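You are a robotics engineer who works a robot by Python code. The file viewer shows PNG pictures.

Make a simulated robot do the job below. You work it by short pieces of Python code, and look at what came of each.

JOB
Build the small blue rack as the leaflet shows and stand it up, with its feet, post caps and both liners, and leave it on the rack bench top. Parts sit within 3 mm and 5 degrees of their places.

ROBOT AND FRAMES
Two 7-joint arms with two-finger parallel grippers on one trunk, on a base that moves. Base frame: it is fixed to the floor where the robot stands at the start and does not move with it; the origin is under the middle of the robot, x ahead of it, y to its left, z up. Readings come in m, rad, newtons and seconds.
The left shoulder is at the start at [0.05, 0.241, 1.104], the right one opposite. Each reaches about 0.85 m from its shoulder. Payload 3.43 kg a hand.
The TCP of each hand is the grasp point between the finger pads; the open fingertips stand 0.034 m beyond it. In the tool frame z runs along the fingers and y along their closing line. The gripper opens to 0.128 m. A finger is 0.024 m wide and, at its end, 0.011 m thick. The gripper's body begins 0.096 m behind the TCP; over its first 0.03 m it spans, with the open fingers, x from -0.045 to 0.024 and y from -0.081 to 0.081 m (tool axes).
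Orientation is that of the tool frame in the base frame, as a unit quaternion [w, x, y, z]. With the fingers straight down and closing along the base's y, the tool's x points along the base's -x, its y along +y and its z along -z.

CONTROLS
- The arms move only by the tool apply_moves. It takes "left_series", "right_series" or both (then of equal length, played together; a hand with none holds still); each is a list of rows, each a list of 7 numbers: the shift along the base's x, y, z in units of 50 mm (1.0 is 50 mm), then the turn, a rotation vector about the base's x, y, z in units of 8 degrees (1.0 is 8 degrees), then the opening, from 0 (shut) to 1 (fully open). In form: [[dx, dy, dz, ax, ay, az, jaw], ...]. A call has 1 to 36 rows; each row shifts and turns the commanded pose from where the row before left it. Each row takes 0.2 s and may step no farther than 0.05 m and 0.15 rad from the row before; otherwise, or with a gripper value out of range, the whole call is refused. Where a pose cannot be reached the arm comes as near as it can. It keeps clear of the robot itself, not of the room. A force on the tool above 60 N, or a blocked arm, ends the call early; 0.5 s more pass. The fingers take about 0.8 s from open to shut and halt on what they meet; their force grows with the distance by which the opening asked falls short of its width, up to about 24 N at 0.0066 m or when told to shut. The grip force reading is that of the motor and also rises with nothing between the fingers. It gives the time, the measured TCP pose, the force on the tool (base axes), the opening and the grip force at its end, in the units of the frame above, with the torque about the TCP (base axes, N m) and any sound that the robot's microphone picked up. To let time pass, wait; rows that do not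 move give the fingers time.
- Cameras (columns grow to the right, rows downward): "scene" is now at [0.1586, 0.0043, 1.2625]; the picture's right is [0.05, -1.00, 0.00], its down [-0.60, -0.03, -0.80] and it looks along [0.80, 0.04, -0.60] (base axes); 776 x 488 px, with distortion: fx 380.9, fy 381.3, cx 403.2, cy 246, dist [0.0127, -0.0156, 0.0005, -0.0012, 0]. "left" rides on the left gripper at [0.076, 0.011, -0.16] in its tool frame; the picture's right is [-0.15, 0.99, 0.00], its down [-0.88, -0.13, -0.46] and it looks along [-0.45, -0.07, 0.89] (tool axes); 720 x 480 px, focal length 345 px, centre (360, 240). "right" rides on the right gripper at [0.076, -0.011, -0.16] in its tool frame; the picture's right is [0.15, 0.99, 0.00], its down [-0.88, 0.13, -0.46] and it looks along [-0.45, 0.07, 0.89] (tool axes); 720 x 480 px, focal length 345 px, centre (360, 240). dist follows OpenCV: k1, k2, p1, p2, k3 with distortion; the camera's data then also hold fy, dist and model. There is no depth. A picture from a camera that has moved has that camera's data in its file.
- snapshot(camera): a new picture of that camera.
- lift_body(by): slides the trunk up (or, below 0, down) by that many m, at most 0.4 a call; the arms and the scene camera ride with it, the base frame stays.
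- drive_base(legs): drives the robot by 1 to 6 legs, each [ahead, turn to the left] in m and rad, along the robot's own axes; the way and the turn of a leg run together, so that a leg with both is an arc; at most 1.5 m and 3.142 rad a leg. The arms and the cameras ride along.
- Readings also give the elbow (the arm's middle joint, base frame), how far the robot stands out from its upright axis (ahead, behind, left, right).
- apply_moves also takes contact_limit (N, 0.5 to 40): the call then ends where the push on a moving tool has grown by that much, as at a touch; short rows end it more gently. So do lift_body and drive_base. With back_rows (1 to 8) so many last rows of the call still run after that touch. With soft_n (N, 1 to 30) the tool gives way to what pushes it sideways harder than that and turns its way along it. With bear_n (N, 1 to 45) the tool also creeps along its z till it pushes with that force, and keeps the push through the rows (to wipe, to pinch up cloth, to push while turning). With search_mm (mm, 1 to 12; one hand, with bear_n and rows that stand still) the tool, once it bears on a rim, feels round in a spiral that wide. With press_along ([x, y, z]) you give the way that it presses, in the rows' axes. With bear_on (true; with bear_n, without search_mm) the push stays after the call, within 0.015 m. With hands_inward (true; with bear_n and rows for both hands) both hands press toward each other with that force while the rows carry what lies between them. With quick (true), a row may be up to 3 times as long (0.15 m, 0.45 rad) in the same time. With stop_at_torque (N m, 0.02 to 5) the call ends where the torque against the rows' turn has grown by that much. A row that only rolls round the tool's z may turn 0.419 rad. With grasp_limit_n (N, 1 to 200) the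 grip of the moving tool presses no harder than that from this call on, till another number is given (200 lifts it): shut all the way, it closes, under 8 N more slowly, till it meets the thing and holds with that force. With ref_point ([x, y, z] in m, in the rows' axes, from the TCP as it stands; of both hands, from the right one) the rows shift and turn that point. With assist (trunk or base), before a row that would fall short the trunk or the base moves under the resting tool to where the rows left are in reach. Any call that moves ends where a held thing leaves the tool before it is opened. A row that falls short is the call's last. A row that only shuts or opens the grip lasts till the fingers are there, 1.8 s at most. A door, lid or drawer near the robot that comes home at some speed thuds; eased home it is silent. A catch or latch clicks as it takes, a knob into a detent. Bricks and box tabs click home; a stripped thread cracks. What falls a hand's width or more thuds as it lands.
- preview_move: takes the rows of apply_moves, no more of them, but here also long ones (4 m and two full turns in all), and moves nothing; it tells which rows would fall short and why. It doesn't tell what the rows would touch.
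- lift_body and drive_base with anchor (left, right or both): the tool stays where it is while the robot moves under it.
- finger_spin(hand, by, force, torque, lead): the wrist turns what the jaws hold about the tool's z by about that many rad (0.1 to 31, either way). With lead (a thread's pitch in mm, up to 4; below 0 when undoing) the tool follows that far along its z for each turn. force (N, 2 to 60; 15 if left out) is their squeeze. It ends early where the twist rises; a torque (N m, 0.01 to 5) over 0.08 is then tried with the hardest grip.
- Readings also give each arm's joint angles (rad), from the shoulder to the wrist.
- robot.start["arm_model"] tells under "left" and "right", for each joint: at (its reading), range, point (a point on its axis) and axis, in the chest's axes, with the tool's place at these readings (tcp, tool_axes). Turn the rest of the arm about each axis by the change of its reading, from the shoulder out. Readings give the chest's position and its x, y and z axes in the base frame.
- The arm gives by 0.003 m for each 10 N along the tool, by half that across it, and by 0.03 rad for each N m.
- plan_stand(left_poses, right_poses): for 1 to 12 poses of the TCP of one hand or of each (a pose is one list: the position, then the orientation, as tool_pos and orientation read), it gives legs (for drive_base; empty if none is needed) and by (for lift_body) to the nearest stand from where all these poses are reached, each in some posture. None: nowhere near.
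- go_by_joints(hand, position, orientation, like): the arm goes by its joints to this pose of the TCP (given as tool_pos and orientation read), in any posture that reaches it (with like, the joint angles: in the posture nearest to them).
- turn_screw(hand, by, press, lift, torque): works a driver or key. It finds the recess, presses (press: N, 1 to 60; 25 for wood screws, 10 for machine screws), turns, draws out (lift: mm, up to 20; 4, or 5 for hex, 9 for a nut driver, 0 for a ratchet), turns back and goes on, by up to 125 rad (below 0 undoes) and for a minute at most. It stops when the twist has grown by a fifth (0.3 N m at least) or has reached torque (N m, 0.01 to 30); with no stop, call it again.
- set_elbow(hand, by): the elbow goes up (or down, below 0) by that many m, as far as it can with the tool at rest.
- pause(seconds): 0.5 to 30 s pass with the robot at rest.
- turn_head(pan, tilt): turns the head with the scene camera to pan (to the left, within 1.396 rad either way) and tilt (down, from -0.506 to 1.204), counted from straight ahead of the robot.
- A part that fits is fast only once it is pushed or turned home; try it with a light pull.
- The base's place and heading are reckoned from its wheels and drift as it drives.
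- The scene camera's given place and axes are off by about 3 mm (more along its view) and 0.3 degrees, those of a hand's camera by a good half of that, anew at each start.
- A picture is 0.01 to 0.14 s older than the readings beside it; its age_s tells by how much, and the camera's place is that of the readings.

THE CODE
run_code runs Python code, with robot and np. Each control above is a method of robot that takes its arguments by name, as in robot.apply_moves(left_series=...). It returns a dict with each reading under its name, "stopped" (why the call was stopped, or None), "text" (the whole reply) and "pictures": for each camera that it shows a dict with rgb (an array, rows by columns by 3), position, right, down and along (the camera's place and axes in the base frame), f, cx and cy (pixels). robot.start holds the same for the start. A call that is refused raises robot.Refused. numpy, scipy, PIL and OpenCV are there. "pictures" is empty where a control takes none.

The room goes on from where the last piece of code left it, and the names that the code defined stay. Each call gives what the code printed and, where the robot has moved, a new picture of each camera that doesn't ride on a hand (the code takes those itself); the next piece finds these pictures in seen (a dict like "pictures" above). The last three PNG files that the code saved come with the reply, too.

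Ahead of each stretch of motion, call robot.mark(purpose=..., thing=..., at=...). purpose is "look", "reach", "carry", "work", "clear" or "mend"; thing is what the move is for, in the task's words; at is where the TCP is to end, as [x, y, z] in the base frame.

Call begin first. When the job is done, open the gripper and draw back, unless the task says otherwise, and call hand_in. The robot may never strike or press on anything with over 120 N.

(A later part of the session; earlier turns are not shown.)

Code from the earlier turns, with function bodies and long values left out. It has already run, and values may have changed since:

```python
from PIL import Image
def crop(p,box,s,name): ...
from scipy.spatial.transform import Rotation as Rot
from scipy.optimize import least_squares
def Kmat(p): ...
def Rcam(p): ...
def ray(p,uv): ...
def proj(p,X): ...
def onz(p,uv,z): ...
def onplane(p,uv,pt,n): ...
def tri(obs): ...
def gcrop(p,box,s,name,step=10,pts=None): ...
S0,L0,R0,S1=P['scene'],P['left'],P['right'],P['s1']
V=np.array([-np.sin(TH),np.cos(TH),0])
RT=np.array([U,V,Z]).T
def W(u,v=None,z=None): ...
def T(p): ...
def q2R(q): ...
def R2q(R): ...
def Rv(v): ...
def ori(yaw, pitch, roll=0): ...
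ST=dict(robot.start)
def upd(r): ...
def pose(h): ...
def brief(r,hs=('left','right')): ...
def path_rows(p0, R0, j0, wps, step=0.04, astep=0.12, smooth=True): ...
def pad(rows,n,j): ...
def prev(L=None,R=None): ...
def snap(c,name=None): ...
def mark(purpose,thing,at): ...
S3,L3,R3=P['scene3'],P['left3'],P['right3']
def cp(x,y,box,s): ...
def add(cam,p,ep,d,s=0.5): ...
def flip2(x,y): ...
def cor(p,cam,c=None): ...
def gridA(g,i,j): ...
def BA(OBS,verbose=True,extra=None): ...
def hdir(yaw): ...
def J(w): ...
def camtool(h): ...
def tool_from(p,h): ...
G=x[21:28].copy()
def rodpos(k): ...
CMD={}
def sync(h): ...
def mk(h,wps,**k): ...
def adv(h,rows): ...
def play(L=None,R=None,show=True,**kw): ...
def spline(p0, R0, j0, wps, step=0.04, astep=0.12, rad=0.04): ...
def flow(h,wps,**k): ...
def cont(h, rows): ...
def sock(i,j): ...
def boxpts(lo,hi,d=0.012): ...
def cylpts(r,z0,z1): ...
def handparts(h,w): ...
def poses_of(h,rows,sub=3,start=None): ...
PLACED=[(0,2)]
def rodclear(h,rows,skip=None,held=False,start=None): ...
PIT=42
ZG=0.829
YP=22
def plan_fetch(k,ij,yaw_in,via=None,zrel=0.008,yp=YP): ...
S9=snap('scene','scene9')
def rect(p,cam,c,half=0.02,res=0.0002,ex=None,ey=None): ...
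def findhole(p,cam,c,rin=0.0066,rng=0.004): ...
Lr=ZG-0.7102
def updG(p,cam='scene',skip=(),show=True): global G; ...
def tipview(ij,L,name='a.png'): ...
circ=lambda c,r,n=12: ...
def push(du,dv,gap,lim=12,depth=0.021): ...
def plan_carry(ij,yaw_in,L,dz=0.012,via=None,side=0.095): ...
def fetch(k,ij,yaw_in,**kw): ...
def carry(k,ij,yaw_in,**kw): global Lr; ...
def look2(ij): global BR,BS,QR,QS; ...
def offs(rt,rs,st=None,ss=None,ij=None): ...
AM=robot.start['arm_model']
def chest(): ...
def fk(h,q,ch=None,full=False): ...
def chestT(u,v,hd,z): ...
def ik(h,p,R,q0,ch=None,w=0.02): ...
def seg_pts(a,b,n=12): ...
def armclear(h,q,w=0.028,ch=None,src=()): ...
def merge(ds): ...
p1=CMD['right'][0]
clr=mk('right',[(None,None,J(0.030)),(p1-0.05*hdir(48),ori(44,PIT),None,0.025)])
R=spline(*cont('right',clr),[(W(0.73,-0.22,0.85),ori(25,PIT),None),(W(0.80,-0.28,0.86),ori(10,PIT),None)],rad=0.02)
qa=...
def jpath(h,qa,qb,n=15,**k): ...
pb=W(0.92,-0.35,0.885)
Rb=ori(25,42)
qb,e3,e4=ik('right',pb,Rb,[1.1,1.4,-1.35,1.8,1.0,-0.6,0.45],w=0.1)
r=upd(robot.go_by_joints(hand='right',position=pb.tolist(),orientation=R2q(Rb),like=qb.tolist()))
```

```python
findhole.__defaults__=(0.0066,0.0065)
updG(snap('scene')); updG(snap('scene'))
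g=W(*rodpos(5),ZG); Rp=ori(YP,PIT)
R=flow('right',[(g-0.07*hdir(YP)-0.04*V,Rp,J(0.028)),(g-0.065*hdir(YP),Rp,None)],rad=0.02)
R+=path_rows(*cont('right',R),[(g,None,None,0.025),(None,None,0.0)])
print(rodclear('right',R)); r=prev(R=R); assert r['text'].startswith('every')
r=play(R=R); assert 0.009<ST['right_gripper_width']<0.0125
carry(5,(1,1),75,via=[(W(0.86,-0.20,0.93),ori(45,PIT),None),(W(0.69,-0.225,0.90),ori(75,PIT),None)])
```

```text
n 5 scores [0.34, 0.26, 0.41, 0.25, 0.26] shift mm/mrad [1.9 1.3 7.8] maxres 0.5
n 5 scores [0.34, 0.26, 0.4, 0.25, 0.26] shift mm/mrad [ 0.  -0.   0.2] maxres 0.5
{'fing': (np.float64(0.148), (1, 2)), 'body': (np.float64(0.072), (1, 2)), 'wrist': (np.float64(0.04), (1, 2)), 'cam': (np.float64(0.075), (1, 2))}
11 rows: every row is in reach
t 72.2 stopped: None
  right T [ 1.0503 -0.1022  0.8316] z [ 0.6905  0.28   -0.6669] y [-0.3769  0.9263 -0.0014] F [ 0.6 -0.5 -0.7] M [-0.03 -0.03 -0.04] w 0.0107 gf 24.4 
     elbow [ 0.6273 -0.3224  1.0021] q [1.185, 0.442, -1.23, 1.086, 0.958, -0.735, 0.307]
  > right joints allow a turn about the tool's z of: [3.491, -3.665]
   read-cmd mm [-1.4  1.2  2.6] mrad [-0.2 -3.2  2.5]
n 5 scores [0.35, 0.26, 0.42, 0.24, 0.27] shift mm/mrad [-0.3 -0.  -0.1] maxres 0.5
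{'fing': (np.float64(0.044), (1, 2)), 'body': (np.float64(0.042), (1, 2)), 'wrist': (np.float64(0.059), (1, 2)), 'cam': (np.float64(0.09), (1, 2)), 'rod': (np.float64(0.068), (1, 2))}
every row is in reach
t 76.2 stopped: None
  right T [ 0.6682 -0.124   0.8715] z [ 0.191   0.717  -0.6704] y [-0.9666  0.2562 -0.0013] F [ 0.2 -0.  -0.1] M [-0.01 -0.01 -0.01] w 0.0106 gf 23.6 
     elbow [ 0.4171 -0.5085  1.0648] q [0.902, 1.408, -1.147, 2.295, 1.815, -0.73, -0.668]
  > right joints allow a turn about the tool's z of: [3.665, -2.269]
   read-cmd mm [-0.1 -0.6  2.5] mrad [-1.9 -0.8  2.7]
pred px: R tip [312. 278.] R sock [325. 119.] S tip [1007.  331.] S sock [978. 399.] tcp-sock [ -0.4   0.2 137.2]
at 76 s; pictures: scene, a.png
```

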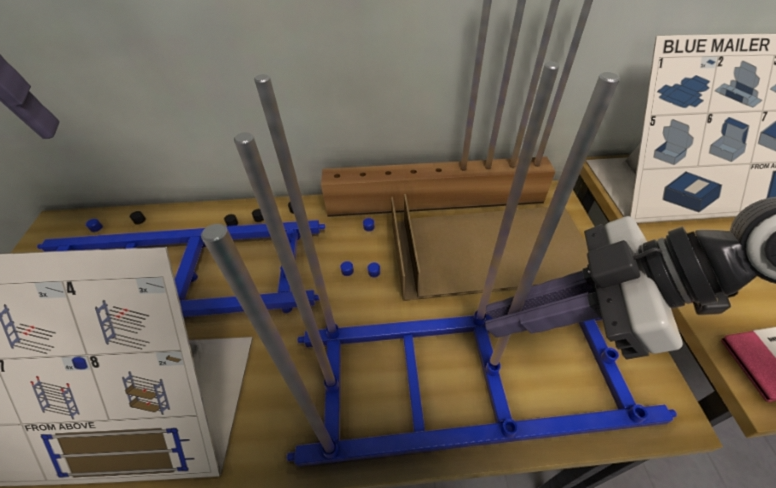

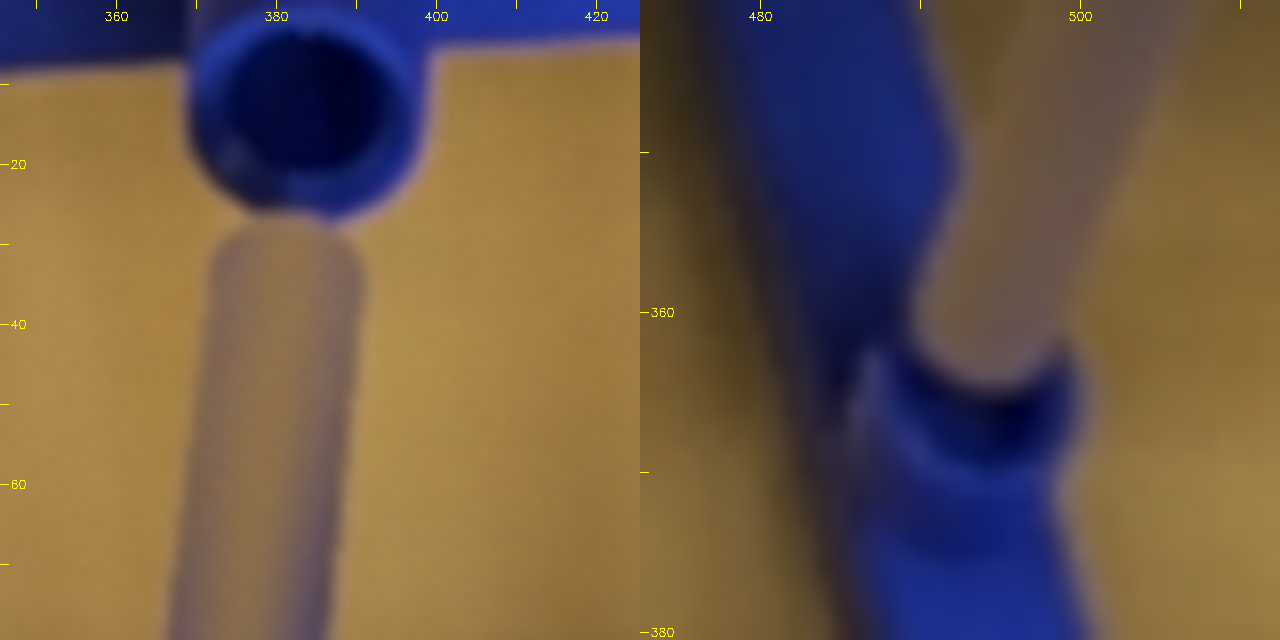

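```python
def home(k,ij,d):
    assert np.abs(d[:2]).max()<4.5
    mark("work",f"rod {k}",CMD['right'][0]-[0,0,0.025])
    r=push(-d[0],-d[1],d[2]/1000)
    z=pose('right')[0][2]-Lr; print('tip z',z)
    assert 'snap' in r['text']
    PLACED.append(ij)
home(5,(1,1),offs((287,278),(308,104),(991,320),(981,395)))
fetch(6,(1,1),75,via=[(W(0.68,-0.23,0.85),ori(70,PIT),None),(W(0.88,-0.22,0.85),ori(YP,PIT),None)])
carry(6,(1,0),92,via=[(W(0.86,-0.22,0.93),ori(45,PIT),None),(W(0.65,-0.23,0.90),ori(90,PIT),None)])
```

```text
[array([ 0.4, -0.2]), array([-0.1, -0.2])] [array([ 0.5, -0.2]), array([-0.1, -0.2])]
tip [ 0.6697 -0.1224  0.7483] sock [ 0.6694 -0.124   0.7336] diff [ 0.4  1.6 14.7]
t 78.6 stopped: stopped in row 9 (right hand): the force on the tool changed by as much as was asked; the commanded pose now lies on the row's line, as far along as the tool got
  right T [ 0.6689 -0.1251  0.8427] z [ 0.1934  0.7195 -0.667 ] y [-0.9661  0.258  -0.0018] F [0.6 0.  1. ] M [ 0.08 -0.02  0.06] w 0.0106 gf 24.3 
     elbow [ 0.4212 -0.5096  1.0598] q [0.838, 1.391, -1.18, 2.26, 1.787, -0.674, -0.728]
  > right joints allow a turn about the tool's z of: [3.665, -2.269]
  > heard: snap
  > stopped in row 9 (right hand): the force on the tool changed by as much as was asked; the commanded pose now lies on the row's line, as far along as the tool got
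   read-cmd mm [0. 0. 0.] mrad [0. 0. 0.]
tip z 0.7203
{'fing': (np.float64(0.022), (1, 1)), 'body': (np.float64(0.043), (1, 2)), 'wrist': (np.float64(0.083), (1, 2)), 'cam': (np.float64(0.119), (1, 2))}
every row is in reach
t 84.1 stopped: None
  right T [ 1.0495 -0.1529  0.8291] z [ 0.6891  0.2747 -0.6705] y [-0.3721  0.9282 -0.0022] F [ 1.9 -3.  -0.6] M [-0.07 -0.05  0.01] w 0.0104 gf 24.3 
     elbow [ 0.6118 -0.3443  0.9944] q [1.141, 0.525, -1.148, 1.101, 1.023, -0.745, 0.176]
  > right joints allow a turn about the tool's z of: [3.665, -3.316]
   read-cmd mm [-1.5  0.4  0.1] mrad [-2.7  1.  -2.7]
n 4 scores [0.35, 0.43, 0.22, 0.26] shift mm/mrad [0.3 0.2 1.6] maxres 0.7
{'fing': (np.float64(0.034), (1, 1)), 'body': (np.float64(0.033), (1, 1)), 'wrist': (np.float64(0.091), (1, 2)), 'cam': (np.float64(0.124), (1, 2)), 'rod': (np.float64(0.059), (1, 1))}
every row is in reach
t 88.6 stopped: None
  right T [ 0.5838 -0.1244  0.864 ] z [-0.0224  0.7387 -0.6737] y [-0.9994 -0.0339 -0.004 ] F [-0.3  0.9 -0.4] M [ 0.01 -0.02 -0.01] w 0.0104 gf 23.7 
     elbow [ 0.3886 -0.517   1.0826] q [0.663, 1.51, -0.979, 2.391, 2.014, -0.838, -1.051]
  > right joints allow a turn about the tool's z of: [4.014, -1.92]
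   read-cmd mm [-3.  -1.  -2.5] mrad [-6.  -4.2 -1. ]
pred px: R tip [351. 309.] R sock [325. 179.] S tip [998. 401.] S sock [972. 397.] tcp-sock [ -3.2   1.  130.2]
at 89 s; pictures: scene, a.png
```

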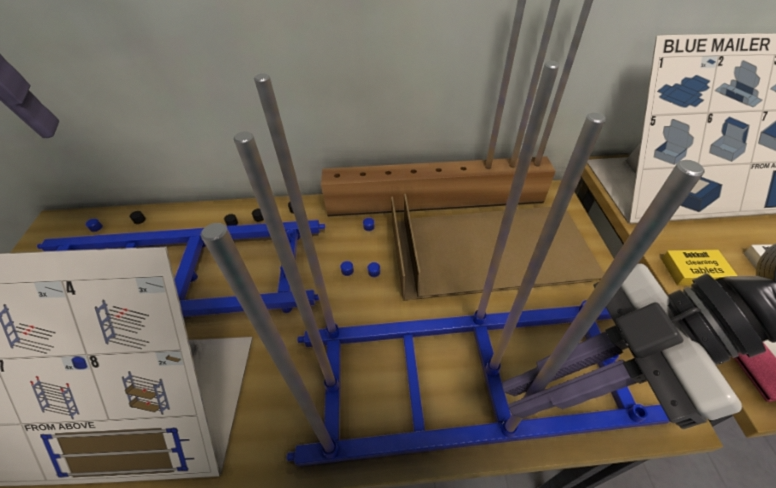

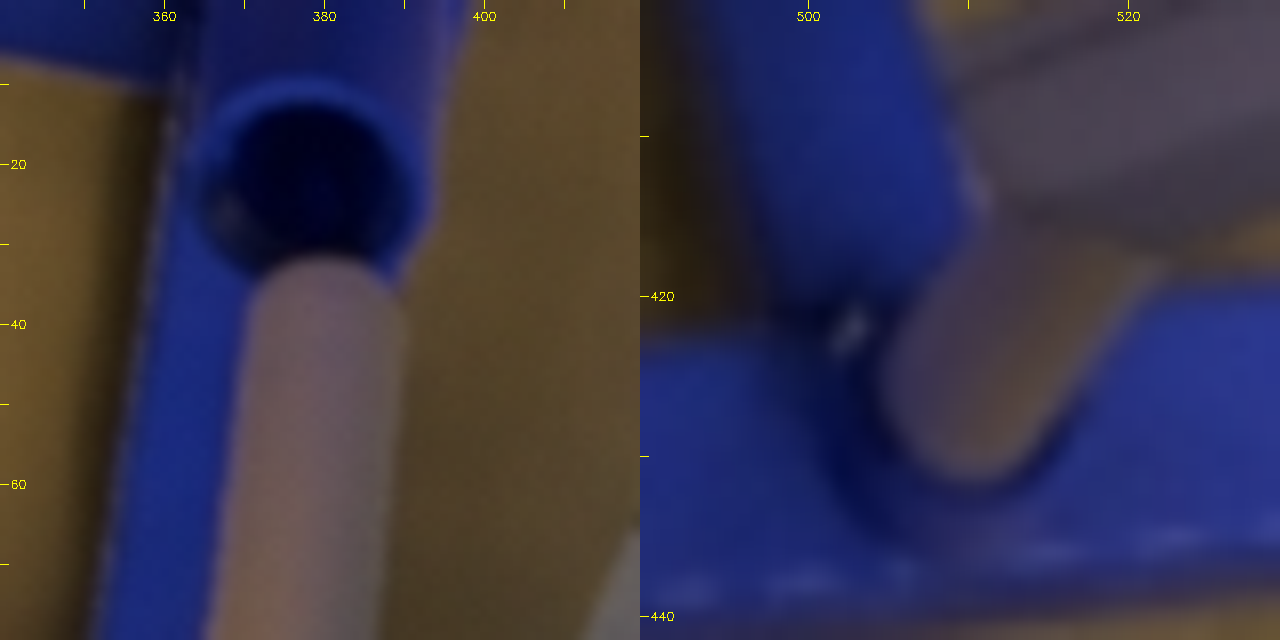

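```python
d=offs((327,324),(311,178),(968,393),(952,403))
e=T(pose('right')[0]-CMD['right'][0])*1000; d[:2]-=0.35*e[:2]; print(d)
home(6,(1,0),d)
```

```text
[array([ 0.4, -0.1]), array([-0.1, -0.2])] [array([ 0.7, -0.1]), array([-0.2, -0.4])]
tip [ 0.5847 -0.1202  0.7444] sock [ 0.5873 -0.122   0.7331] diff [-2.5  1.8 11.3]
[-1.4708  2.1387 11.3223]
t 91.1 stopped: stopped in row 9 (right hand): the force on the tool changed by as much as was asked; the commanded pose now lies on the row's line, as far along as the tool got
  right T [ 0.5865 -0.1257  0.8415] z [-0.0248  0.7405 -0.6716] y [-0.9994 -0.035  -0.0017] F [ 0.6 -0.2 -0.5] M [0.06 0.04 0.07] w 0.0104 gf 24.3 
     elbow [ 0.3928 -0.5147  1.0681] q [0.62, 1.478, -1.011, 2.347, 1.979, -0.81, -1.096]
  > right joints allow a turn about the tool's z of: [4.014, -1.92]
  > heard: snap
  > stopped in row 9 (right hand): the force on the tool changed by as much as was asked; the commanded pose now lies on the row's line, as far along as the tool got
   read-cmd mm [0. 0. 0.] mrad [0. 0. 0.]
tip z 0.7216000000000001
at 91 s; pictures: scene
```

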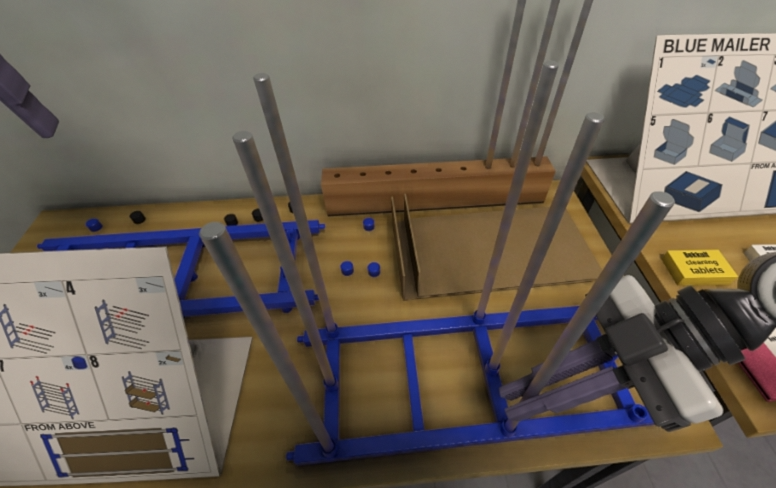

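```python
def rodpos(k): return np.array([1.0545-0.0007*(k-1),0.0962-0.0499*(k-1)])
fetch(7,(1,0),92,via=[(W(0.62,-0.225,0.85),ori(85,PIT),None),(W(0.72,-0.25,0.85),ori(60,PIT),None),(W(0.88,-0.26,0.85),ori(YP,PIT),None)])
carry(7,(2,2),60,via=[(W(0.83,-0.29,0.92),ori(50,PIT),None)])
```

```text
{'fing': (np.float64(0.024), (1, 0)), 'body': (np.float64(0.078), (1, 2)), 'wrist': (np.float64(0.124), (1, 2)), 'cam': (np.float64(0.162), (1, 2))}
every row is in reach
t 97.1 stopped: None
  right T [ 1.051  -0.2043  0.8297] z [ 0.6893  0.2811 -0.6677] y [-0.3762  0.9265  0.0017] F [-0.  -0.1 -0.2] M [-0.   -0.01  0.  ] w 0.0109 gf 24.3 
     elbow [ 0.6012 -0.3596  0.9811] q [1.061, 0.569, -0.965, 1.07, 1.082, -0.78, -0.038]
  > right joints allow a turn about the tool's z of: [4.014, -2.967]
   read-cmd mm [ 0.7 -1.1  0.7] mrad [ 2.2 -1.1  1.7]
n 2 scores [0.42, 0.26] shift mm/mrad [-0.5  0.6  2.6] maxres 0.3
{'fing': (np.float64(0.132), (1, 2)), 'body': (np.float64(0.113), (1, 2)), 'wrist': (np.float64(0.131), (1, 2)), 'cam': (np.float64(0.166), (1, 2)), 'rod': (np.float64(0.162), (1, 2))}
every row is in reach
t 100.3 stopped: None
  right T [ 0.751  -0.2955  0.8664] z [ 0.3737  0.6468 -0.6649] y [-0.8642  0.5032  0.0038] F [ 0.7 -0.2  0. ] M [-0.01 -0.01 -0.01] w 0.0108 gf 24.1 
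     elbow [ 0.3786 -0.5167  1.0942] q [0.529, 1.573, -0.771, 1.866, 2.267, -0.81, -1.129]
  > right joints allow a turn about the tool's z of: [4.014, -1.745]
   read-cmd mm [ 0.2  1.9 -0.7] mrad [ 6.9  0.5 -3.7]
pred px: R tip [317. 290.] R sock [328. 111.] S tip [998. 319.] S sock [983. 397.] tcp-sock [  0.8   3.1 133.6]
at 100 s; pictures: scene, a.png
```

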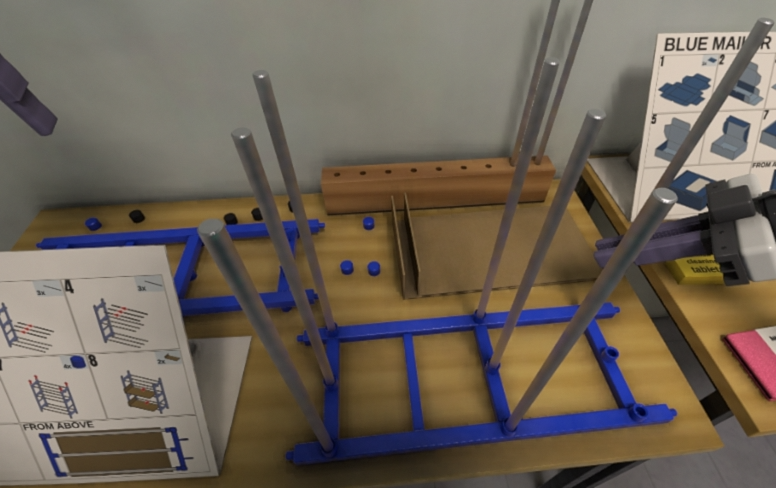

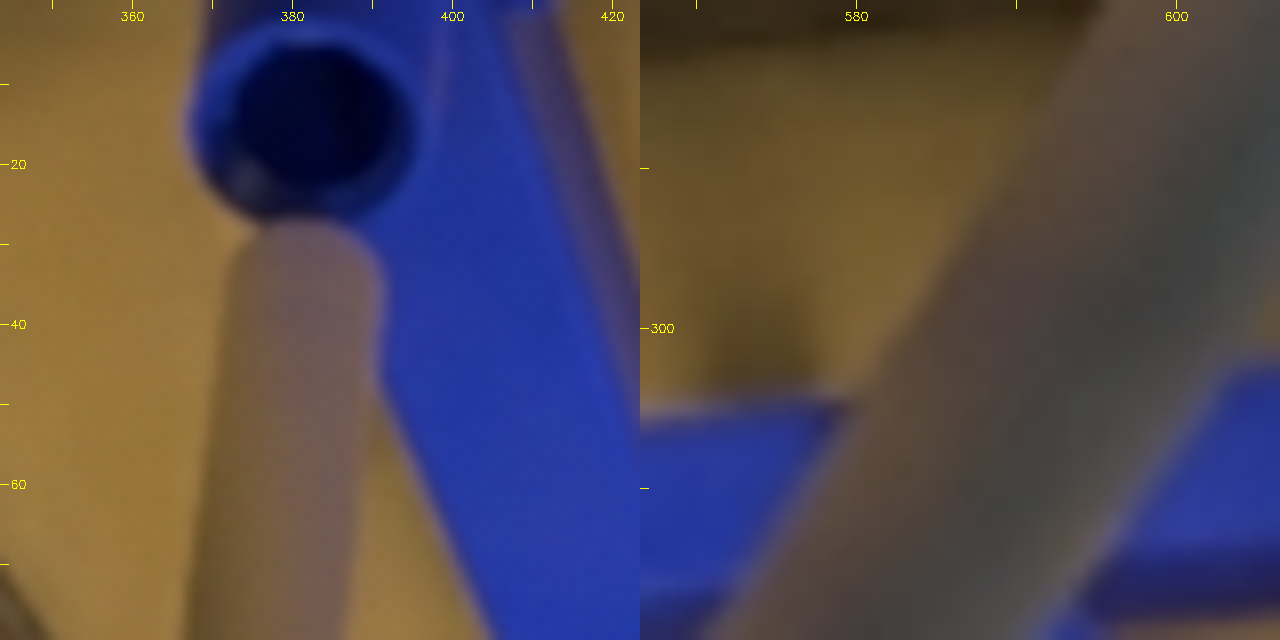

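```python
def offs1(rt,rs):
    a,b=cp(*rt,BR,8),cp(*rs,BR,8); tp=pose('right')[0]
    tip=onz(QR,a,tp[2]-Lr-0.0003); so=onz(QR,b,0.7334); d=T(tip-so)*1000
    e=T(tp-CMD['right'][0])*1000; print('tip',T(tip),'sock',T(so),'diff',d.round(1)); d[:2]-=0.35*e[:2]; return d
home(7,(2,2),offs1((306,285),(313,116)))
# clearance of the arm when reaching for rods 9 and 8
def armclear2(h,q,obs):
    p,R,pts,_=fk(h,q,full=True); o={}
    for n,a,b,rad in(('fore',pts[3],pts[5],0.035),('upper',pts[1],pts[3],0.055)):
        Xw=seg_pts(a,b,30); o[n]=min((round(float(np.linalg.norm(Xw[:,:2]-sock(*ij)[:2],axis=1).min()-0.006-rad),3),ij) for ij in obs)
    return o,T(pts[3])
for k,yaw,obs in[(9,30,[(2,2)]),(9,38,[(2,2)]),(8,30,[(2,2),(2,1)]),(8,38,[(2,2),(2,1)])]:
    q,e1,e2=ik('right',W(*rodpos(k),ZG),ori(yaw,PIT),[1.0,0.65,-0.8,1.0,1.3,-0.8,-0.4],w=0.05); print(k,yaw,q.round(2),round(e1,4),armclear2('right',q,obs))
```

```text
tip [ 0.7531 -0.2931  0.7456] sock [ 0.7525 -0.2964  0.7334] diff [ 0.6  3.3 12.2]
t 102.8 stopped: stopped in row 9 (right hand): the force on the tool changed by as much as was asked; the commanded pose now lies on the row's line, as far along as the tool got
  right T [ 0.7512 -0.3001  0.8424] z [ 0.3751  0.6465 -0.6644] y [-0.8649  0.502   0.0002] F [ 0.7 -0.4  2.5] M [ 0.1  -0.03 -0.01] w 0.0108 gf 24.1 
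     elbow [ 0.384  -0.5173  1.0857] q [0.49, 1.548, -0.801, 1.834, 2.285, -0.77, -1.206]
  > right joints allow a turn about the tool's z of: [4.189, -1.745]
  > heard: snap
  > stopped in row 9 (right hand): the force on the tool changed by as much as was asked; the commanded pose now lies on the row's line, as far along as the tool got
   read-cmd mm [0. 0. 0.] mrad [0. 0. 0.]
tip z 0.7219000000000001
9 30 [ 1.07  0.61 -0.75  0.78  1.42 -0.91 -0.69] 0.0001 ({'fore': (0.043, (2, 2)), 'upper': (0.11, (2, 2))}, array([ 0.5967, -0.3725,  0.9864]))
9 38 [ 1.15  0.53 -0.68  0.55  1.5  -1.03 -1.  ] 0.0004 ({'fore': (0.039, (2, 2)), 'upper': (0.085, (2, 2))}, array([ 0.6153, -0.3528,  1.0008]))
8 30 [ 1.05  0.59 -0.81  0.91  1.34 -0.87 -0.51] 0.0 ({'fore': (0.015, (2, 2)), 'upper': (0.037, (2, 1))}, array([ 0.5981, -0.3658,  0.9799]))
8 38 [ 1.1   0.53 -0.75  0.73  1.46 -0.97 -0.81] 0.0002 ({'fore': (0.015, (2, 1)), 'upper': (0.018, (2, 1))}, array([ 0.6105, -0.3514,  0.9874]))
at 103 s; pictures: scene
```

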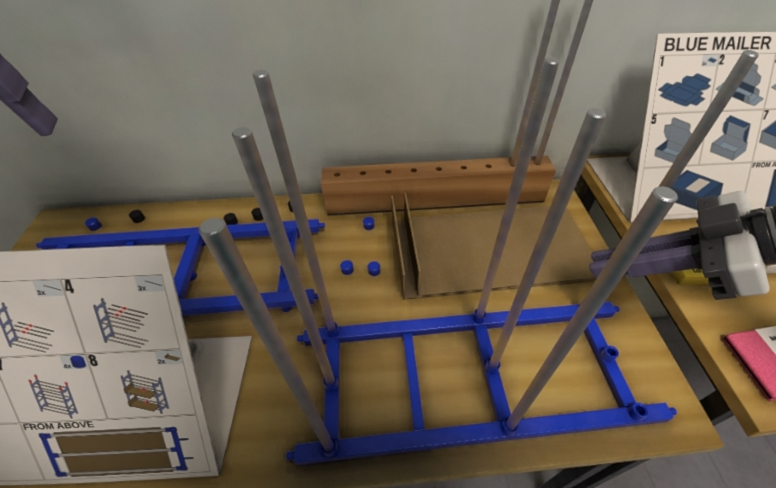

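```python
def ik_out(h,p,R,q0,ch,dirv):
    # posture with the elbow pushed along dirv
    lim=np.array(AM[h]['range']); q0=np.clip(np.array(q0,float),lim[:,0]+1e-3,lim[:,1]-1e-3)
    def f(q):
        a,B,pts,_=fk(h,q,ch,full=True); mid=(pts[1]+pts[5])/2; e=pts[3]-mid
        return np.r_[(a-p)*20,Rot.from_matrix(B@R.T).as_rotvec()*4,0.1*(e/np.linalg.norm(e)-dirv/np.linalg.norm(dirv)),0.003*(q-q0)]
    s=least_squares(f,q0,bounds=(lim[:,0],lim[:,1]),max_nfev=80)
    return s.x,np.linalg.norm(s.fun[:3])/20,np.linalg.norm(s.fun[3:6])/4
def armclear2(h,q,obs,ch=None):
    p,R,pts,_=fk(h,q,ch,full=True); o={}
    for n,a,b,rad in(('fore',pts[3],pts[5],0.035),('upper',pts[1],pts[3],0.055)):
        Xw=seg_pts(a,b,30); o[n]=min((round(float(np.linalg.norm(Xw[:,:2]-sock(*ij)[:2],axis=1).min()-0.006-rad),3),ij) for ij in obs)
    return o,T(pts[3]).round(3)
cz=ST['chest position'][2]; print(cz)
for nm,ch in[('here',chestT(0.3086,0.035,0,cz)),('fwd5',chestT(0.3586,0.035,0,cz)),('turn15',chestT(0.3086,0.035,15,cz)),('down10',chestT(0.3086,0.035,0,cz-0.1))]:
    for yaw,pt in[(32,42),(40,42),(35,28),(42,28)]:
        q,e1,e2=ik_out('right',W(*rodpos(8),ZG),ori(yaw,pt),[1.0,0.65,-0.8,1.0,1.3,-0.8,-0.4],ch,W(0,-1,-0.5)); print(nm,yaw,pt,round(e1,4),armclear2('right',q,[(2,2),(2,1)],ch))
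```

```text
1.0992
here 32 42 0.0 ({'fore': (0.02, (2, 2)), 'upper': (0.039, (2, 1))}, array([ 0.601, -0.371,  0.998]))
here 40 42 0.0 ({'fore': (0.019, (2, 1)), 'upper': (0.018, (2, 1))}, array([ 0.616, -0.356,  1.009]))
here 35 28 0.0 ({'fore': (0.04, (2, 2)), 'upper': (0.063, (2, 1))}, array([ 0.581, -0.385,  0.977]))
here 42 28 0.0 ({'fore': (0.035, (2, 1)), 'upper': (0.039, (2, 1))}, array([ 0.599, -0.369,  0.988]))
fwd5 32 42 0.0 ({'fore': (0.04, (2, 2)), 'upper': (0.062, (2, 1))}, array([ 0.608, -0.412,  0.979]))
fwd5 40 42 0.0 ({'fore': (0.049, (2, 2)), 'upper': (0.053, (2, 1))}, array([ 0.617, -0.406,  0.986]))
fwd5 35 28 0.0 ({'fore': (0.055, (2, 2)), 'upper': (0.084, (2, 1))}, array([ 0.583, -0.423,  0.962]))
fwd5 42 28 0.0 ({'fore': (0.065, (2, 2)), 'upper': (0.072, (2, 1))}, array([ 0.596, -0.416,  0.968]))
turn15 32 42 0.0 ({'fore': (0.035, (2, 2)), 'upper': (0.055, (2, 1))}, array([ 0.606, -0.402,  0.978]))
turn15 40 42 0.0 ({'fore': (0.044, (2, 2)), 'upper': (0.045, (2, 1))}, array([ 0.616, -0.396,  0.985]))
turn15 35 28 0.0 ({'fore': (0.05, (2, 2)), 'upper': (0.076, (2, 1))}, array([ 0.582, -0.412,  0.963]))
turn15 42 28 0.0 ({'fore': (0.06, (2, 2)), 'upper': (0.063, (2, 1))}, array([ 0.596, -0.405,  0.969]))
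down10 32 42 0.0 ({'fore': (0.026, (2, 2)), 'upper': (0.044, (2, 1))}, array([ 0.607, -0.383,  0.937]))
down10 40 42 0.0 ({'fore': (0.03, (2, 2)), 'upper': (0.028, (2, 1))}, array([ 0.617, -0.371,  0.948]))
down10 35 28 0.0 ({'fore': (0.047, (2, 2)), 'upper': (0.076, (2, 1))}, array([ 0.581, -0.404,  0.91 ]))
down10 42 28 0.0 ({'fore': (0.054, (2, 1)), 'upper': (0.059, (2, 1))}, array([ 0.595, -0.392,  0.921]))
at 103 s; pictures: none, as the robot has not moved
```

```python
def fetch(k,ij,yaw_in,kprev=None,**kw):
    clr,R,g=plan_fetch(k,ij,yaw_in,zrel=0,**kw)
    c=rodclear('right',R,start=cont('right',clr)); print(c)
    t=robot.preview_move(right_series=clr+R)['text']; print(t)
    assert min(v[0] for v in c.values())>0.006 and t.startswith('every')
    mark("clear",f"rod {kprev or k-1}",cont('right',clr)[0]); r=play(R=clr,show=False); assert not r['stopped']
    mark("reach",f"rod {k}",g); r=play(R=R); assert not r['stopped'] and 0.009<ST['right_gripper_width']<0.0125
    return r
def updG2(p):
    global G
    ob=[(ij,findhole(p,'scene',sock(*ij))) for ij in [(2,0),(2,1)] if ij not in PLACED]
    d=np.mean([T(c-sock(*ij)) for ij,(c,sc) in ob if sc>0.15],axis=0); print('shift',d*1000,[o[1][1] for o in ob])
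    G=G.copy(); G[:2]+=d[:2]
_updG=updG; updG=lambda p:updG2(p)
fetch(9,(2,2),60,kprev=7,yp=30,via=[(W(0.75,-0.40,0.85),ori(50,PIT),None),(W(0.88,-0.39,0.85),ori(30,PIT),None)])
print(armclear2('right',ST['right_joint angles'],[(2,2)]))
carry(9,(2,1),78,via=[(W(0.88,-0.385,0.93),ori(45,PIT),None),(W(0.69,-0.40,0.90),ori(75,PIT),None)])
```

```text
{'fing': (np.float64(0.02), (2, 2)), 'body': (np.float64(0.045), (2, 2)), 'wrist': (np.float64(0.092), (2, 2)), 'cam': (np.float64(0.13), (2, 2))}
every row is in reach
t 107.4 stopped: None
  right T [ 1.0494 -0.3035  0.8251] z [ 0.6376  0.3746 -0.6732] y [-0.5049  0.8632  0.0021] F [ 1.7 -1.1 -0.3] M [-0.07  0.01 -0.02] w 0.0111 gf 23.9 
     elbow [ 0.6015 -0.3739  0.9939] q [1.11, 0.62, -0.859, 0.752, 1.517, -0.878, -0.712]
  > right joints allow a turn about the tool's z of: [3.665, -2.269]
   read-cmd mm [ 0.5 -0.5 -3.9] mrad [-0.9  5.8  5.7]
({'fore': (0.045, (2, 2)), 'upper': (0.109, (2, 2))}, array([ 0.599, -0.375,  0.994]))
shift [ 0.9 -0.1  0. ] [np.float32(0.3705203), np.float32(0.23971023)]
{'fing': (np.float64(0.045), (2, 2)), 'body': (np.float64(0.053), (2, 2)), 'wrist': (np.float64(0.098), (2, 2)), 'cam': (np.float64(0.132), (2, 2)), 'rod': (np.float64(0.068), (2, 2))}
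every row is in reach
t 111.3 stopped: None
  right T [ 0.6695 -0.2985  0.8619] z [ 0.1535  0.7294 -0.6666] y [-0.9783  0.207   0.0012] F [ 0.9  0.1 -0.3] M [-0.01 -0.01 -0.02] w 0.011 gf 23.7 
     elbow [ 0.3578 -0.5183  1.1288] q [0.497, 1.712, -0.853, 1.894, 2.505, -1.002, -1.574]
  > right joints allow a turn about the tool's z of: [4.887, -1.396]
   read-cmd mm [-0.3 -0.6 -0.6] mrad [3.6 0.4 1. ]
pred px: R tip [312. 346.] R sock [326. 204.] S tip [1016.  334.] S sock [976. 393.] tcp-sock [  0.    1.3 127.7]
at 111 s; pictures: scene, a.png
```

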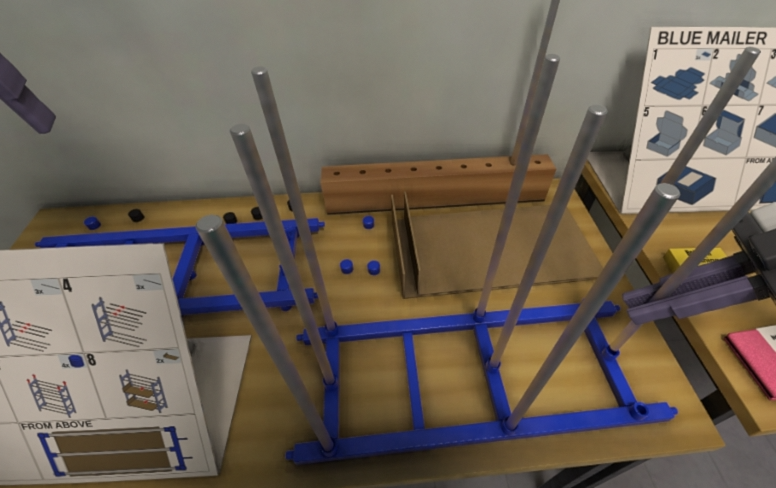

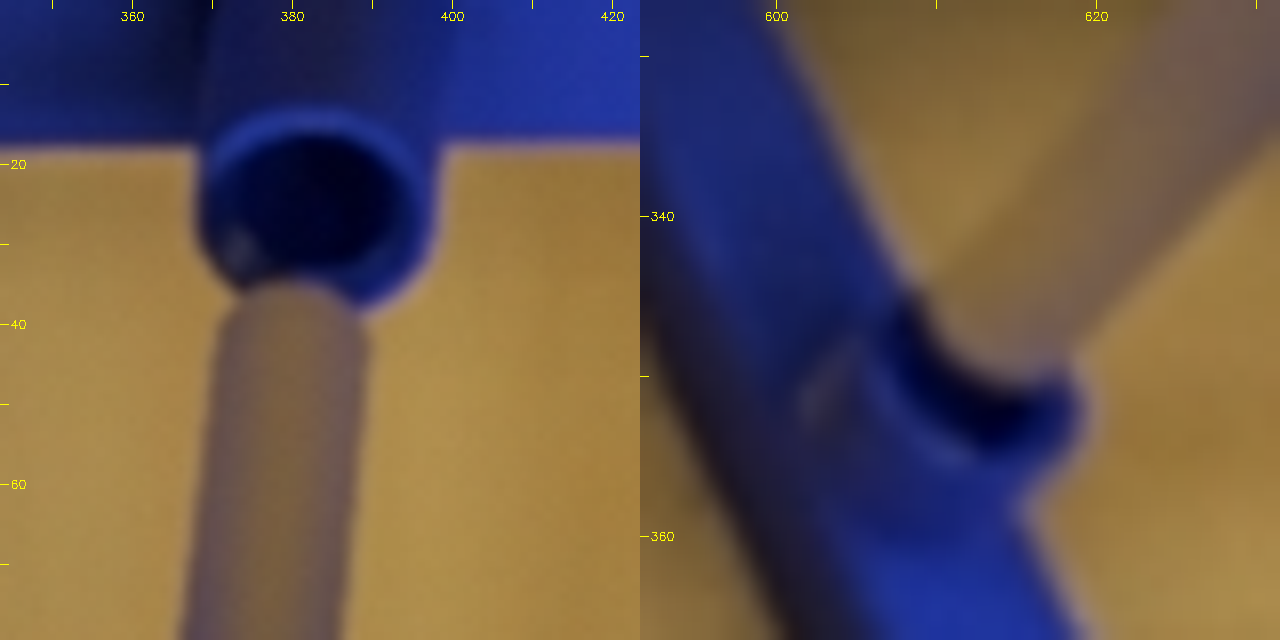

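```python
S11=snap('scene','scene11')
c0=cor(S0,'scene');c3=cor(S3,'scene');r3=cor(R3,'right');c11=cor(S11,'scene')
Xb,e=tri([(c0,(540,223)),(c3,(631,222)),(r3,flip2(1222,283))]); print('bottom left',T(Xb),e)
print('now',T(onz(c11,(622,212),Xb[2])))
print('top left',T(onplane(c3,(657,34),Xb,V)))
Xt,e=tri([(c0,(507,187)),(c3,(578,160))]); print('table back left',T(Xt),e)
im=np.hstack([np.array(Image.fromarray(p['rgb']).crop((560,0,776,300)).resize((648,900),Image.BICUBIC)) for p in (S9,S11)]); Image.fromarray(im).save('a.png')
```

```text
bottom left [ 0.8972 -0.4334  0.7582] [array([ 0.3, -0.7]), array([-0.9,  1.4]), array([-0.7,  0.4])]
now [ 0.9223 -0.4283  0.7582]
top left [ 1.0506 -0.4334  1.0245]
table back left [ 1.0933 -0.4163  0.7549] [array([ 0.5, -0.6]), array([-0.8,  0.8])]
at 111 s; pictures: a.png
```

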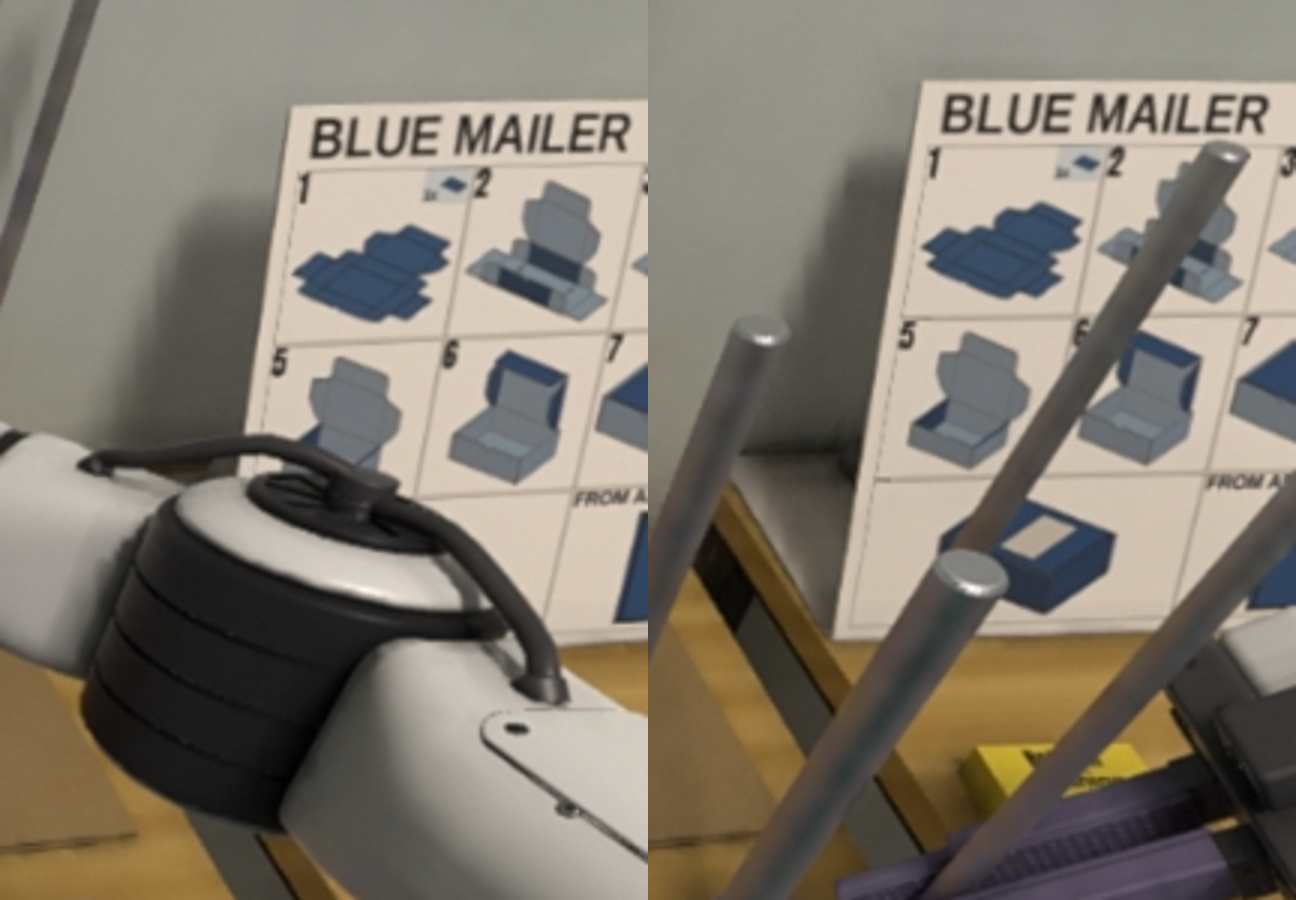

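```python
d=offs((291,349),(315,203),(1008,322),(979,385)); print(offs1((291,349),(315,203)))
home(9,(2,1),d)
def quadpts(a,b,c,d=0.012):
    a,b,c=map(np.array,(a,b,c)); n1=int(np.linalg.norm(b-a)/d)+2; n2=int(np.linalg.norm(c-a)/d)+2
    return np.array([a+s*(b-a)+t*(c-a) for s in np.linspace(0,1,n1) for t in np.linspace(0,1,n2)])
from scipy.spatial import cKDTree
ENV={'mailer':quadpts((0.920,-0.428,0.755),(1.075,-0.428,1.025),(0.90,-0.85,0.755)),
     'bench2':quadpts((0.53,-0.412,0.757),(1.09,-0.412,0.757),(0.53,-0.9,0.757)),
     'stuff2':quadpts((0.56,-0.44,0.79),(0.88,-0.44,0.79),(0.56,-0.9,0.79)),
     'leaflet':quadpts((0.578,0.246,0.703),(0.745,0.246,0.956),(0.59,0.666,0.703)),
     'wall':quadpts((1.095,-0.9,0.7),(1.095,0.9,0.7),(1.095,-0.9,1.6),0.02),
     'block':np.vstack([quadpts((1.029,-0.328,0.788),(1.08,-0.328,0.788),(1.031,0.126,0.788),0.008),quadpts((1.029,-0.328,0.788),(1.029,-0.328,0.703),(1.031,0.126,0.788),0.008)]),
     'tabs':np.vstack([quadpts((0.82,v,0.703),(1.0,v,0.703),(0.82,v,0.776),0.006) for v in(0.003,-0.02)])}
KD={k:cKDTree(v@RT.T) for k,v in ENV.items()}
def envclear(h,rows,start=None,extra=None,keys=None):
    best={}
    for p,R,j in poses_of(h,rows,sub=2,start=start):
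        parts=handparts(h,max(j*0.128,0.012))
        if extra is not None: parts['held']=extra
        for n,Pp in parts.items():
            Xw=Pp@R.T+p
            for k,t in KD.items():
                if keys and k not in keys: continue
                d=t.query(Xw,distance_upper_bound=0.08)[0].min()
                if d<best.get(k,(0.08,))[0]: best[k]=(round(float(d),3),n)
            if Xw[:,2].min()-0.703<best.get('table',(0.08,))[0]: best['table']=(round(float(Xw[:,2].min()-0.703),3),n)
    return best
PIT0=PIT;ZG0=ZG; PIT=28; ZG=0.824
clr,R,g=plan_fetch(8,(2,1),78,zrel=0,yp=30,via=[(W(0.68,-0.40,0.86),ori(70,35),None),(W(0.80,-0.385,0.86),ori(35,30),None),(W(0.92,-0.32,0.84),ori(30,28),None)])
print(rodclear('right',R,start=cont('right',clr)),envclear('right',clr+R)); prev(R=clr+R)
q,e1,e2=ik_out('right',g,ori(30,28),[1.0,0.65,-0.8,1.0,1.3,-0.8,-0.4],None,W(0,-1,-0.5)); print(armclear2('right',q,[(2,2),(2,1)]))
```

```text
[array([ 0.3, -0.1]), array([-0.1, -0.1])] [array([ 0.2, -0.1]), array([-0. , -0.1])]
tip [ 0.6711 -0.2964  0.7464] sock [ 0.6704 -0.2983  0.735 ] diff [ 0.7  1.9 11.4]
tip [ 0.6714 -0.2957  0.7457] sock [ 0.6707 -0.2968  0.7334] diff [ 0.7  1.2 12.3]
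[ 0.8008  1.3951 12.3   ]
t 113.8 stopped: stopped in row 9 (right hand): the force on the tool changed by as much as was asked; the commanded pose now lies on the row's line, as far along as the tool got
  right T [ 0.6686 -0.2987  0.8376] z [ 0.1518  0.7233 -0.6736] y [-0.9786  0.2057  0.0003] F [-0.2 -0.1  0.1] M [ 0.04 -0.06  0.05] w 0.011 gf 23.4 
     elbow [ 0.3621 -0.5168  1.1158] q [0.473, 1.677, -0.885, 1.873, 2.48, -0.967, -1.609]
  > right joints allow a turn about the tool's z of: [4.887, -1.396]
  > heard: snap
  > stopped in row 9 (right hand): the force on the tool changed by as much as was asked; the commanded pose now lies on the row's line, as far along as the tool got
   read-cmd mm [0. 0. 0.] mrad [0. 0. 0.]
tip z 0.7217000000000001
{'fing': (np.float64(0.022), (2, 1)), 'body': (np.float64(0.013), (2, 2)), 'wrist': (np.float64(0.048), (2, 2)), 'cam': (np.float64(0.085), (2, 2))} {'stuff2': (0.023, 'cam'), 'bench2': (0.043, 'cam'), 'mailer': (0.027, 'body'), 'block': (0.009, 'fing'), 'wall': (0.007, 'fing')}
20 rows: every row is in reach
({'fore': (0.032, (2, 2)), 'upper': (0.075, (2, 1))}, array([ 0.572, -0.392,  0.968]))
at 114 s; pictures: scene
```

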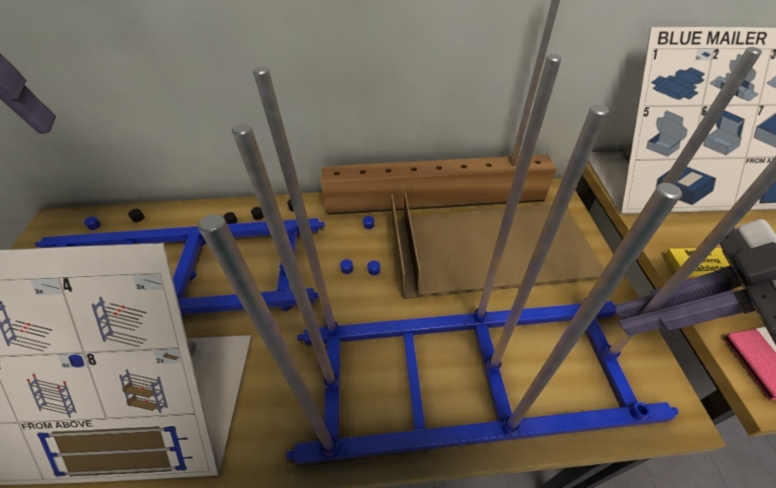

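```python
_rp=rodpos
def rodpos(k): return _rp(k)-(0.004*np.array([np.cos(np.radians(30)),np.sin(np.radians(30))]) if k==8 else 0)
via=[(W(0.68,-0.405,0.875),ori(70,35),None),(W(0.81,-0.39,0.875),ori(45,30),None),(W(0.92,-0.32,0.85),ori(30,28),None)]
clr,R,g=plan_fetch(8,(2,1),78,zrel=0,yp=30,via=via)
print(rodclear('right',R,start=cont('right',clr)),envclear('right',clr+R))
fetch(8,(2,1),78,kprev=9,yp=30,via=via)
print(armclear2('right',ST['right_joint angles'],[(2,2),(2,1)]))
Lr=pose('right')[0][2]-0.7102+0.001
via=[(W(0.92,-0.32,0.935),ori(30,28),None),(W(0.81,-0.39,0.93),ori(45,28),None),(W(0.64,-0.405,0.91),ori(80,28),None),(W(0.59,-0.35,0.89),ori(88,28),None)]
R,tgt=plan_carry((2,0),88,Lr,via=via)
print(rodclear('right',R,held=True),envclear('right',R+path_rows(*cont('right',R),[(tgt-[0,0,0.028],None,None)]))); prev(R=R+path_rows(*cont('right',R),[(tgt-[0,0,0.028],None,None),(tgt-[0,0,0.028]-0.05*hdir(88),None,None)]))
```

```text
{'fing': (np.float64(0.022), (2, 1)), 'body': (np.float64(0.013), (2, 2)), 'wrist': (np.float64(0.049), (2, 2)), 'cam': (np.float64(0.085), (2, 2))} {'stuff2': (0.028, 'cam'), 'bench2': (0.043, 'cam'), 'mailer': (0.027, 'body'), 'block': (0.009, 'fing'), 'wall': (0.01, 'fing')}
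{'fing': (np.float64(0.022), (2, 1)), 'body': (np.float64(0.013), (2, 2)), 'wrist': (np.float64(0.049), (2, 2)), 'cam': (np.float64(0.085), (2, 2))}
every row is in reach
t 119.1 stopped: None
  right T [ 1.0459 -0.2554  0.825 ] z [ 0.765   0.4416 -0.4687] y [-0.5009  0.8655 -0.0022] F [ 0.6 -0.8  1.1] M [-0.05 -0.08 -0.01] w 0.0109 gf 24.0 
     elbow [ 0.5733 -0.3991  0.9908] q [1.044, 0.735, -1.136, 0.99, 1.918, -0.45, -0.81]
  > right joints allow a turn about the tool's z of: [4.189, -2.269]
   read-cmd mm [-0.3 -0.3  1. ] mrad [-1.5 -1.9  1.1]
({'fore': (0.037, (2, 2)), 'upper': (0.08, (2, 1))}, array([ 0.573, -0.401,  0.988]))
{'fing': (np.float64(0.049), (2, 1)), 'body': (np.float64(0.013), (2, 2)), 'wrist': (np.float64(0.048), (2, 2)), 'cam': (np.float64(0.084), (2, 2)), 'rod': (np.float64(0.07), (2, 1))} {'wall': (0.011, 'fing'), 'block': (0.023, 'fing'), 'mailer': (0.036, 'body'), 'bench2': (0.053, 'cam'), 'stuff2': (0.02, 'cam')}
23 rows: every row is in reach
at 119 s; pictures: scene
```

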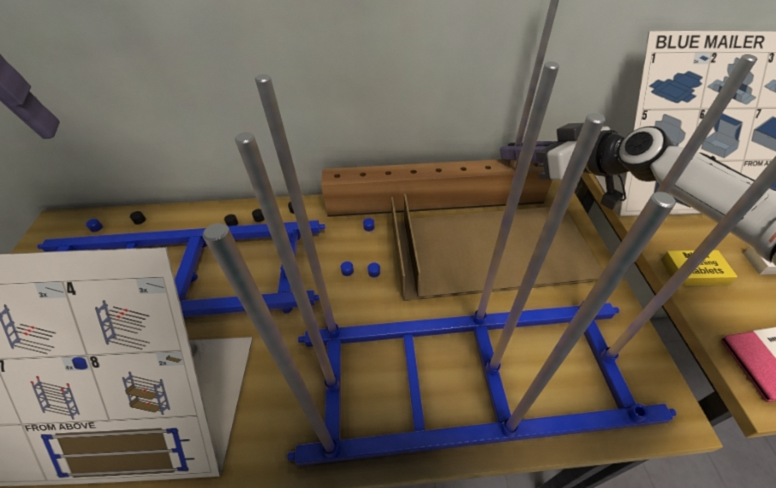

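```python
via=[(W(0.925,-0.345,0.945),ori(32,28),None),(W(0.81,-0.395,0.935),ori(48,28),None),(W(0.64,-0.405,0.91),ori(80,28),None),(W(0.59,-0.35,0.89),ori(88,28),None)]
updG(snap('scene'))
R,tgt=plan_carry((2,0),88,Lr,via=via)
R+=[]
off=-0.004*hdir(88)
R[-2]=list(np.array(R[-2])+np.r_[off/0.05,0,0,0,0]); R[-2]=[float(v) for v in R[-2]]
print(rodclear('right',R,held=True),envclear('right',R)); r=prev(R=R); assert r['text'].startswith('every')
mark("carry","rod 8",tgt-[0,0,0.025]); r=play(R=R); look2((2,0))
```

```text
shift [-0.2 -0.8  0. ] [np.float32(0.35338238)]
{'fing': (np.float64(0.049), (2, 1)), 'body': (np.float64(0.035), (2, 2)), 'wrist': (np.float64(0.053), (2, 2)), 'cam': (np.float64(0.093), (2, 2)), 'rod': (np.float64(0.07), (2, 1))} {'wall': (0.011, 'fing'), 'block': (0.023, 'fing'), 'mailer': (0.036, 'body'), 'bench2': (0.067, 'cam'), 'stuff2': (0.048, 'cam')}
19 rows: every row is in reach
t 123.3 stopped: None
  right T [ 0.5874 -0.3019  0.8616] z [ 0.0266  0.8826 -0.4695] y [-0.9995  0.0307  0.0011] F [ 0.2 -0.3  0.3] M [0.04 0.04 0.02] w 0.0109 gf 24.0 
     elbow [ 0.3325 -0.5175  1.1417] q [0.668, 1.794, -1.267, 1.857, 2.805, -1.204, -2.08]
  > right joints allow a turn about the tool's z of: [5.061, -0.873]
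   read-cmd mm [-0.1  1.1 -0.8] mrad [0.1 1.1 4.2]
pred px: R tip [315.  40.] R sock [ 325. -117.] S tip [1074.  350.] S sock [971. 397.] tcp-sock [ -0.5  -2.5 127.9]
at 123 s; pictures: scene, a.png
```

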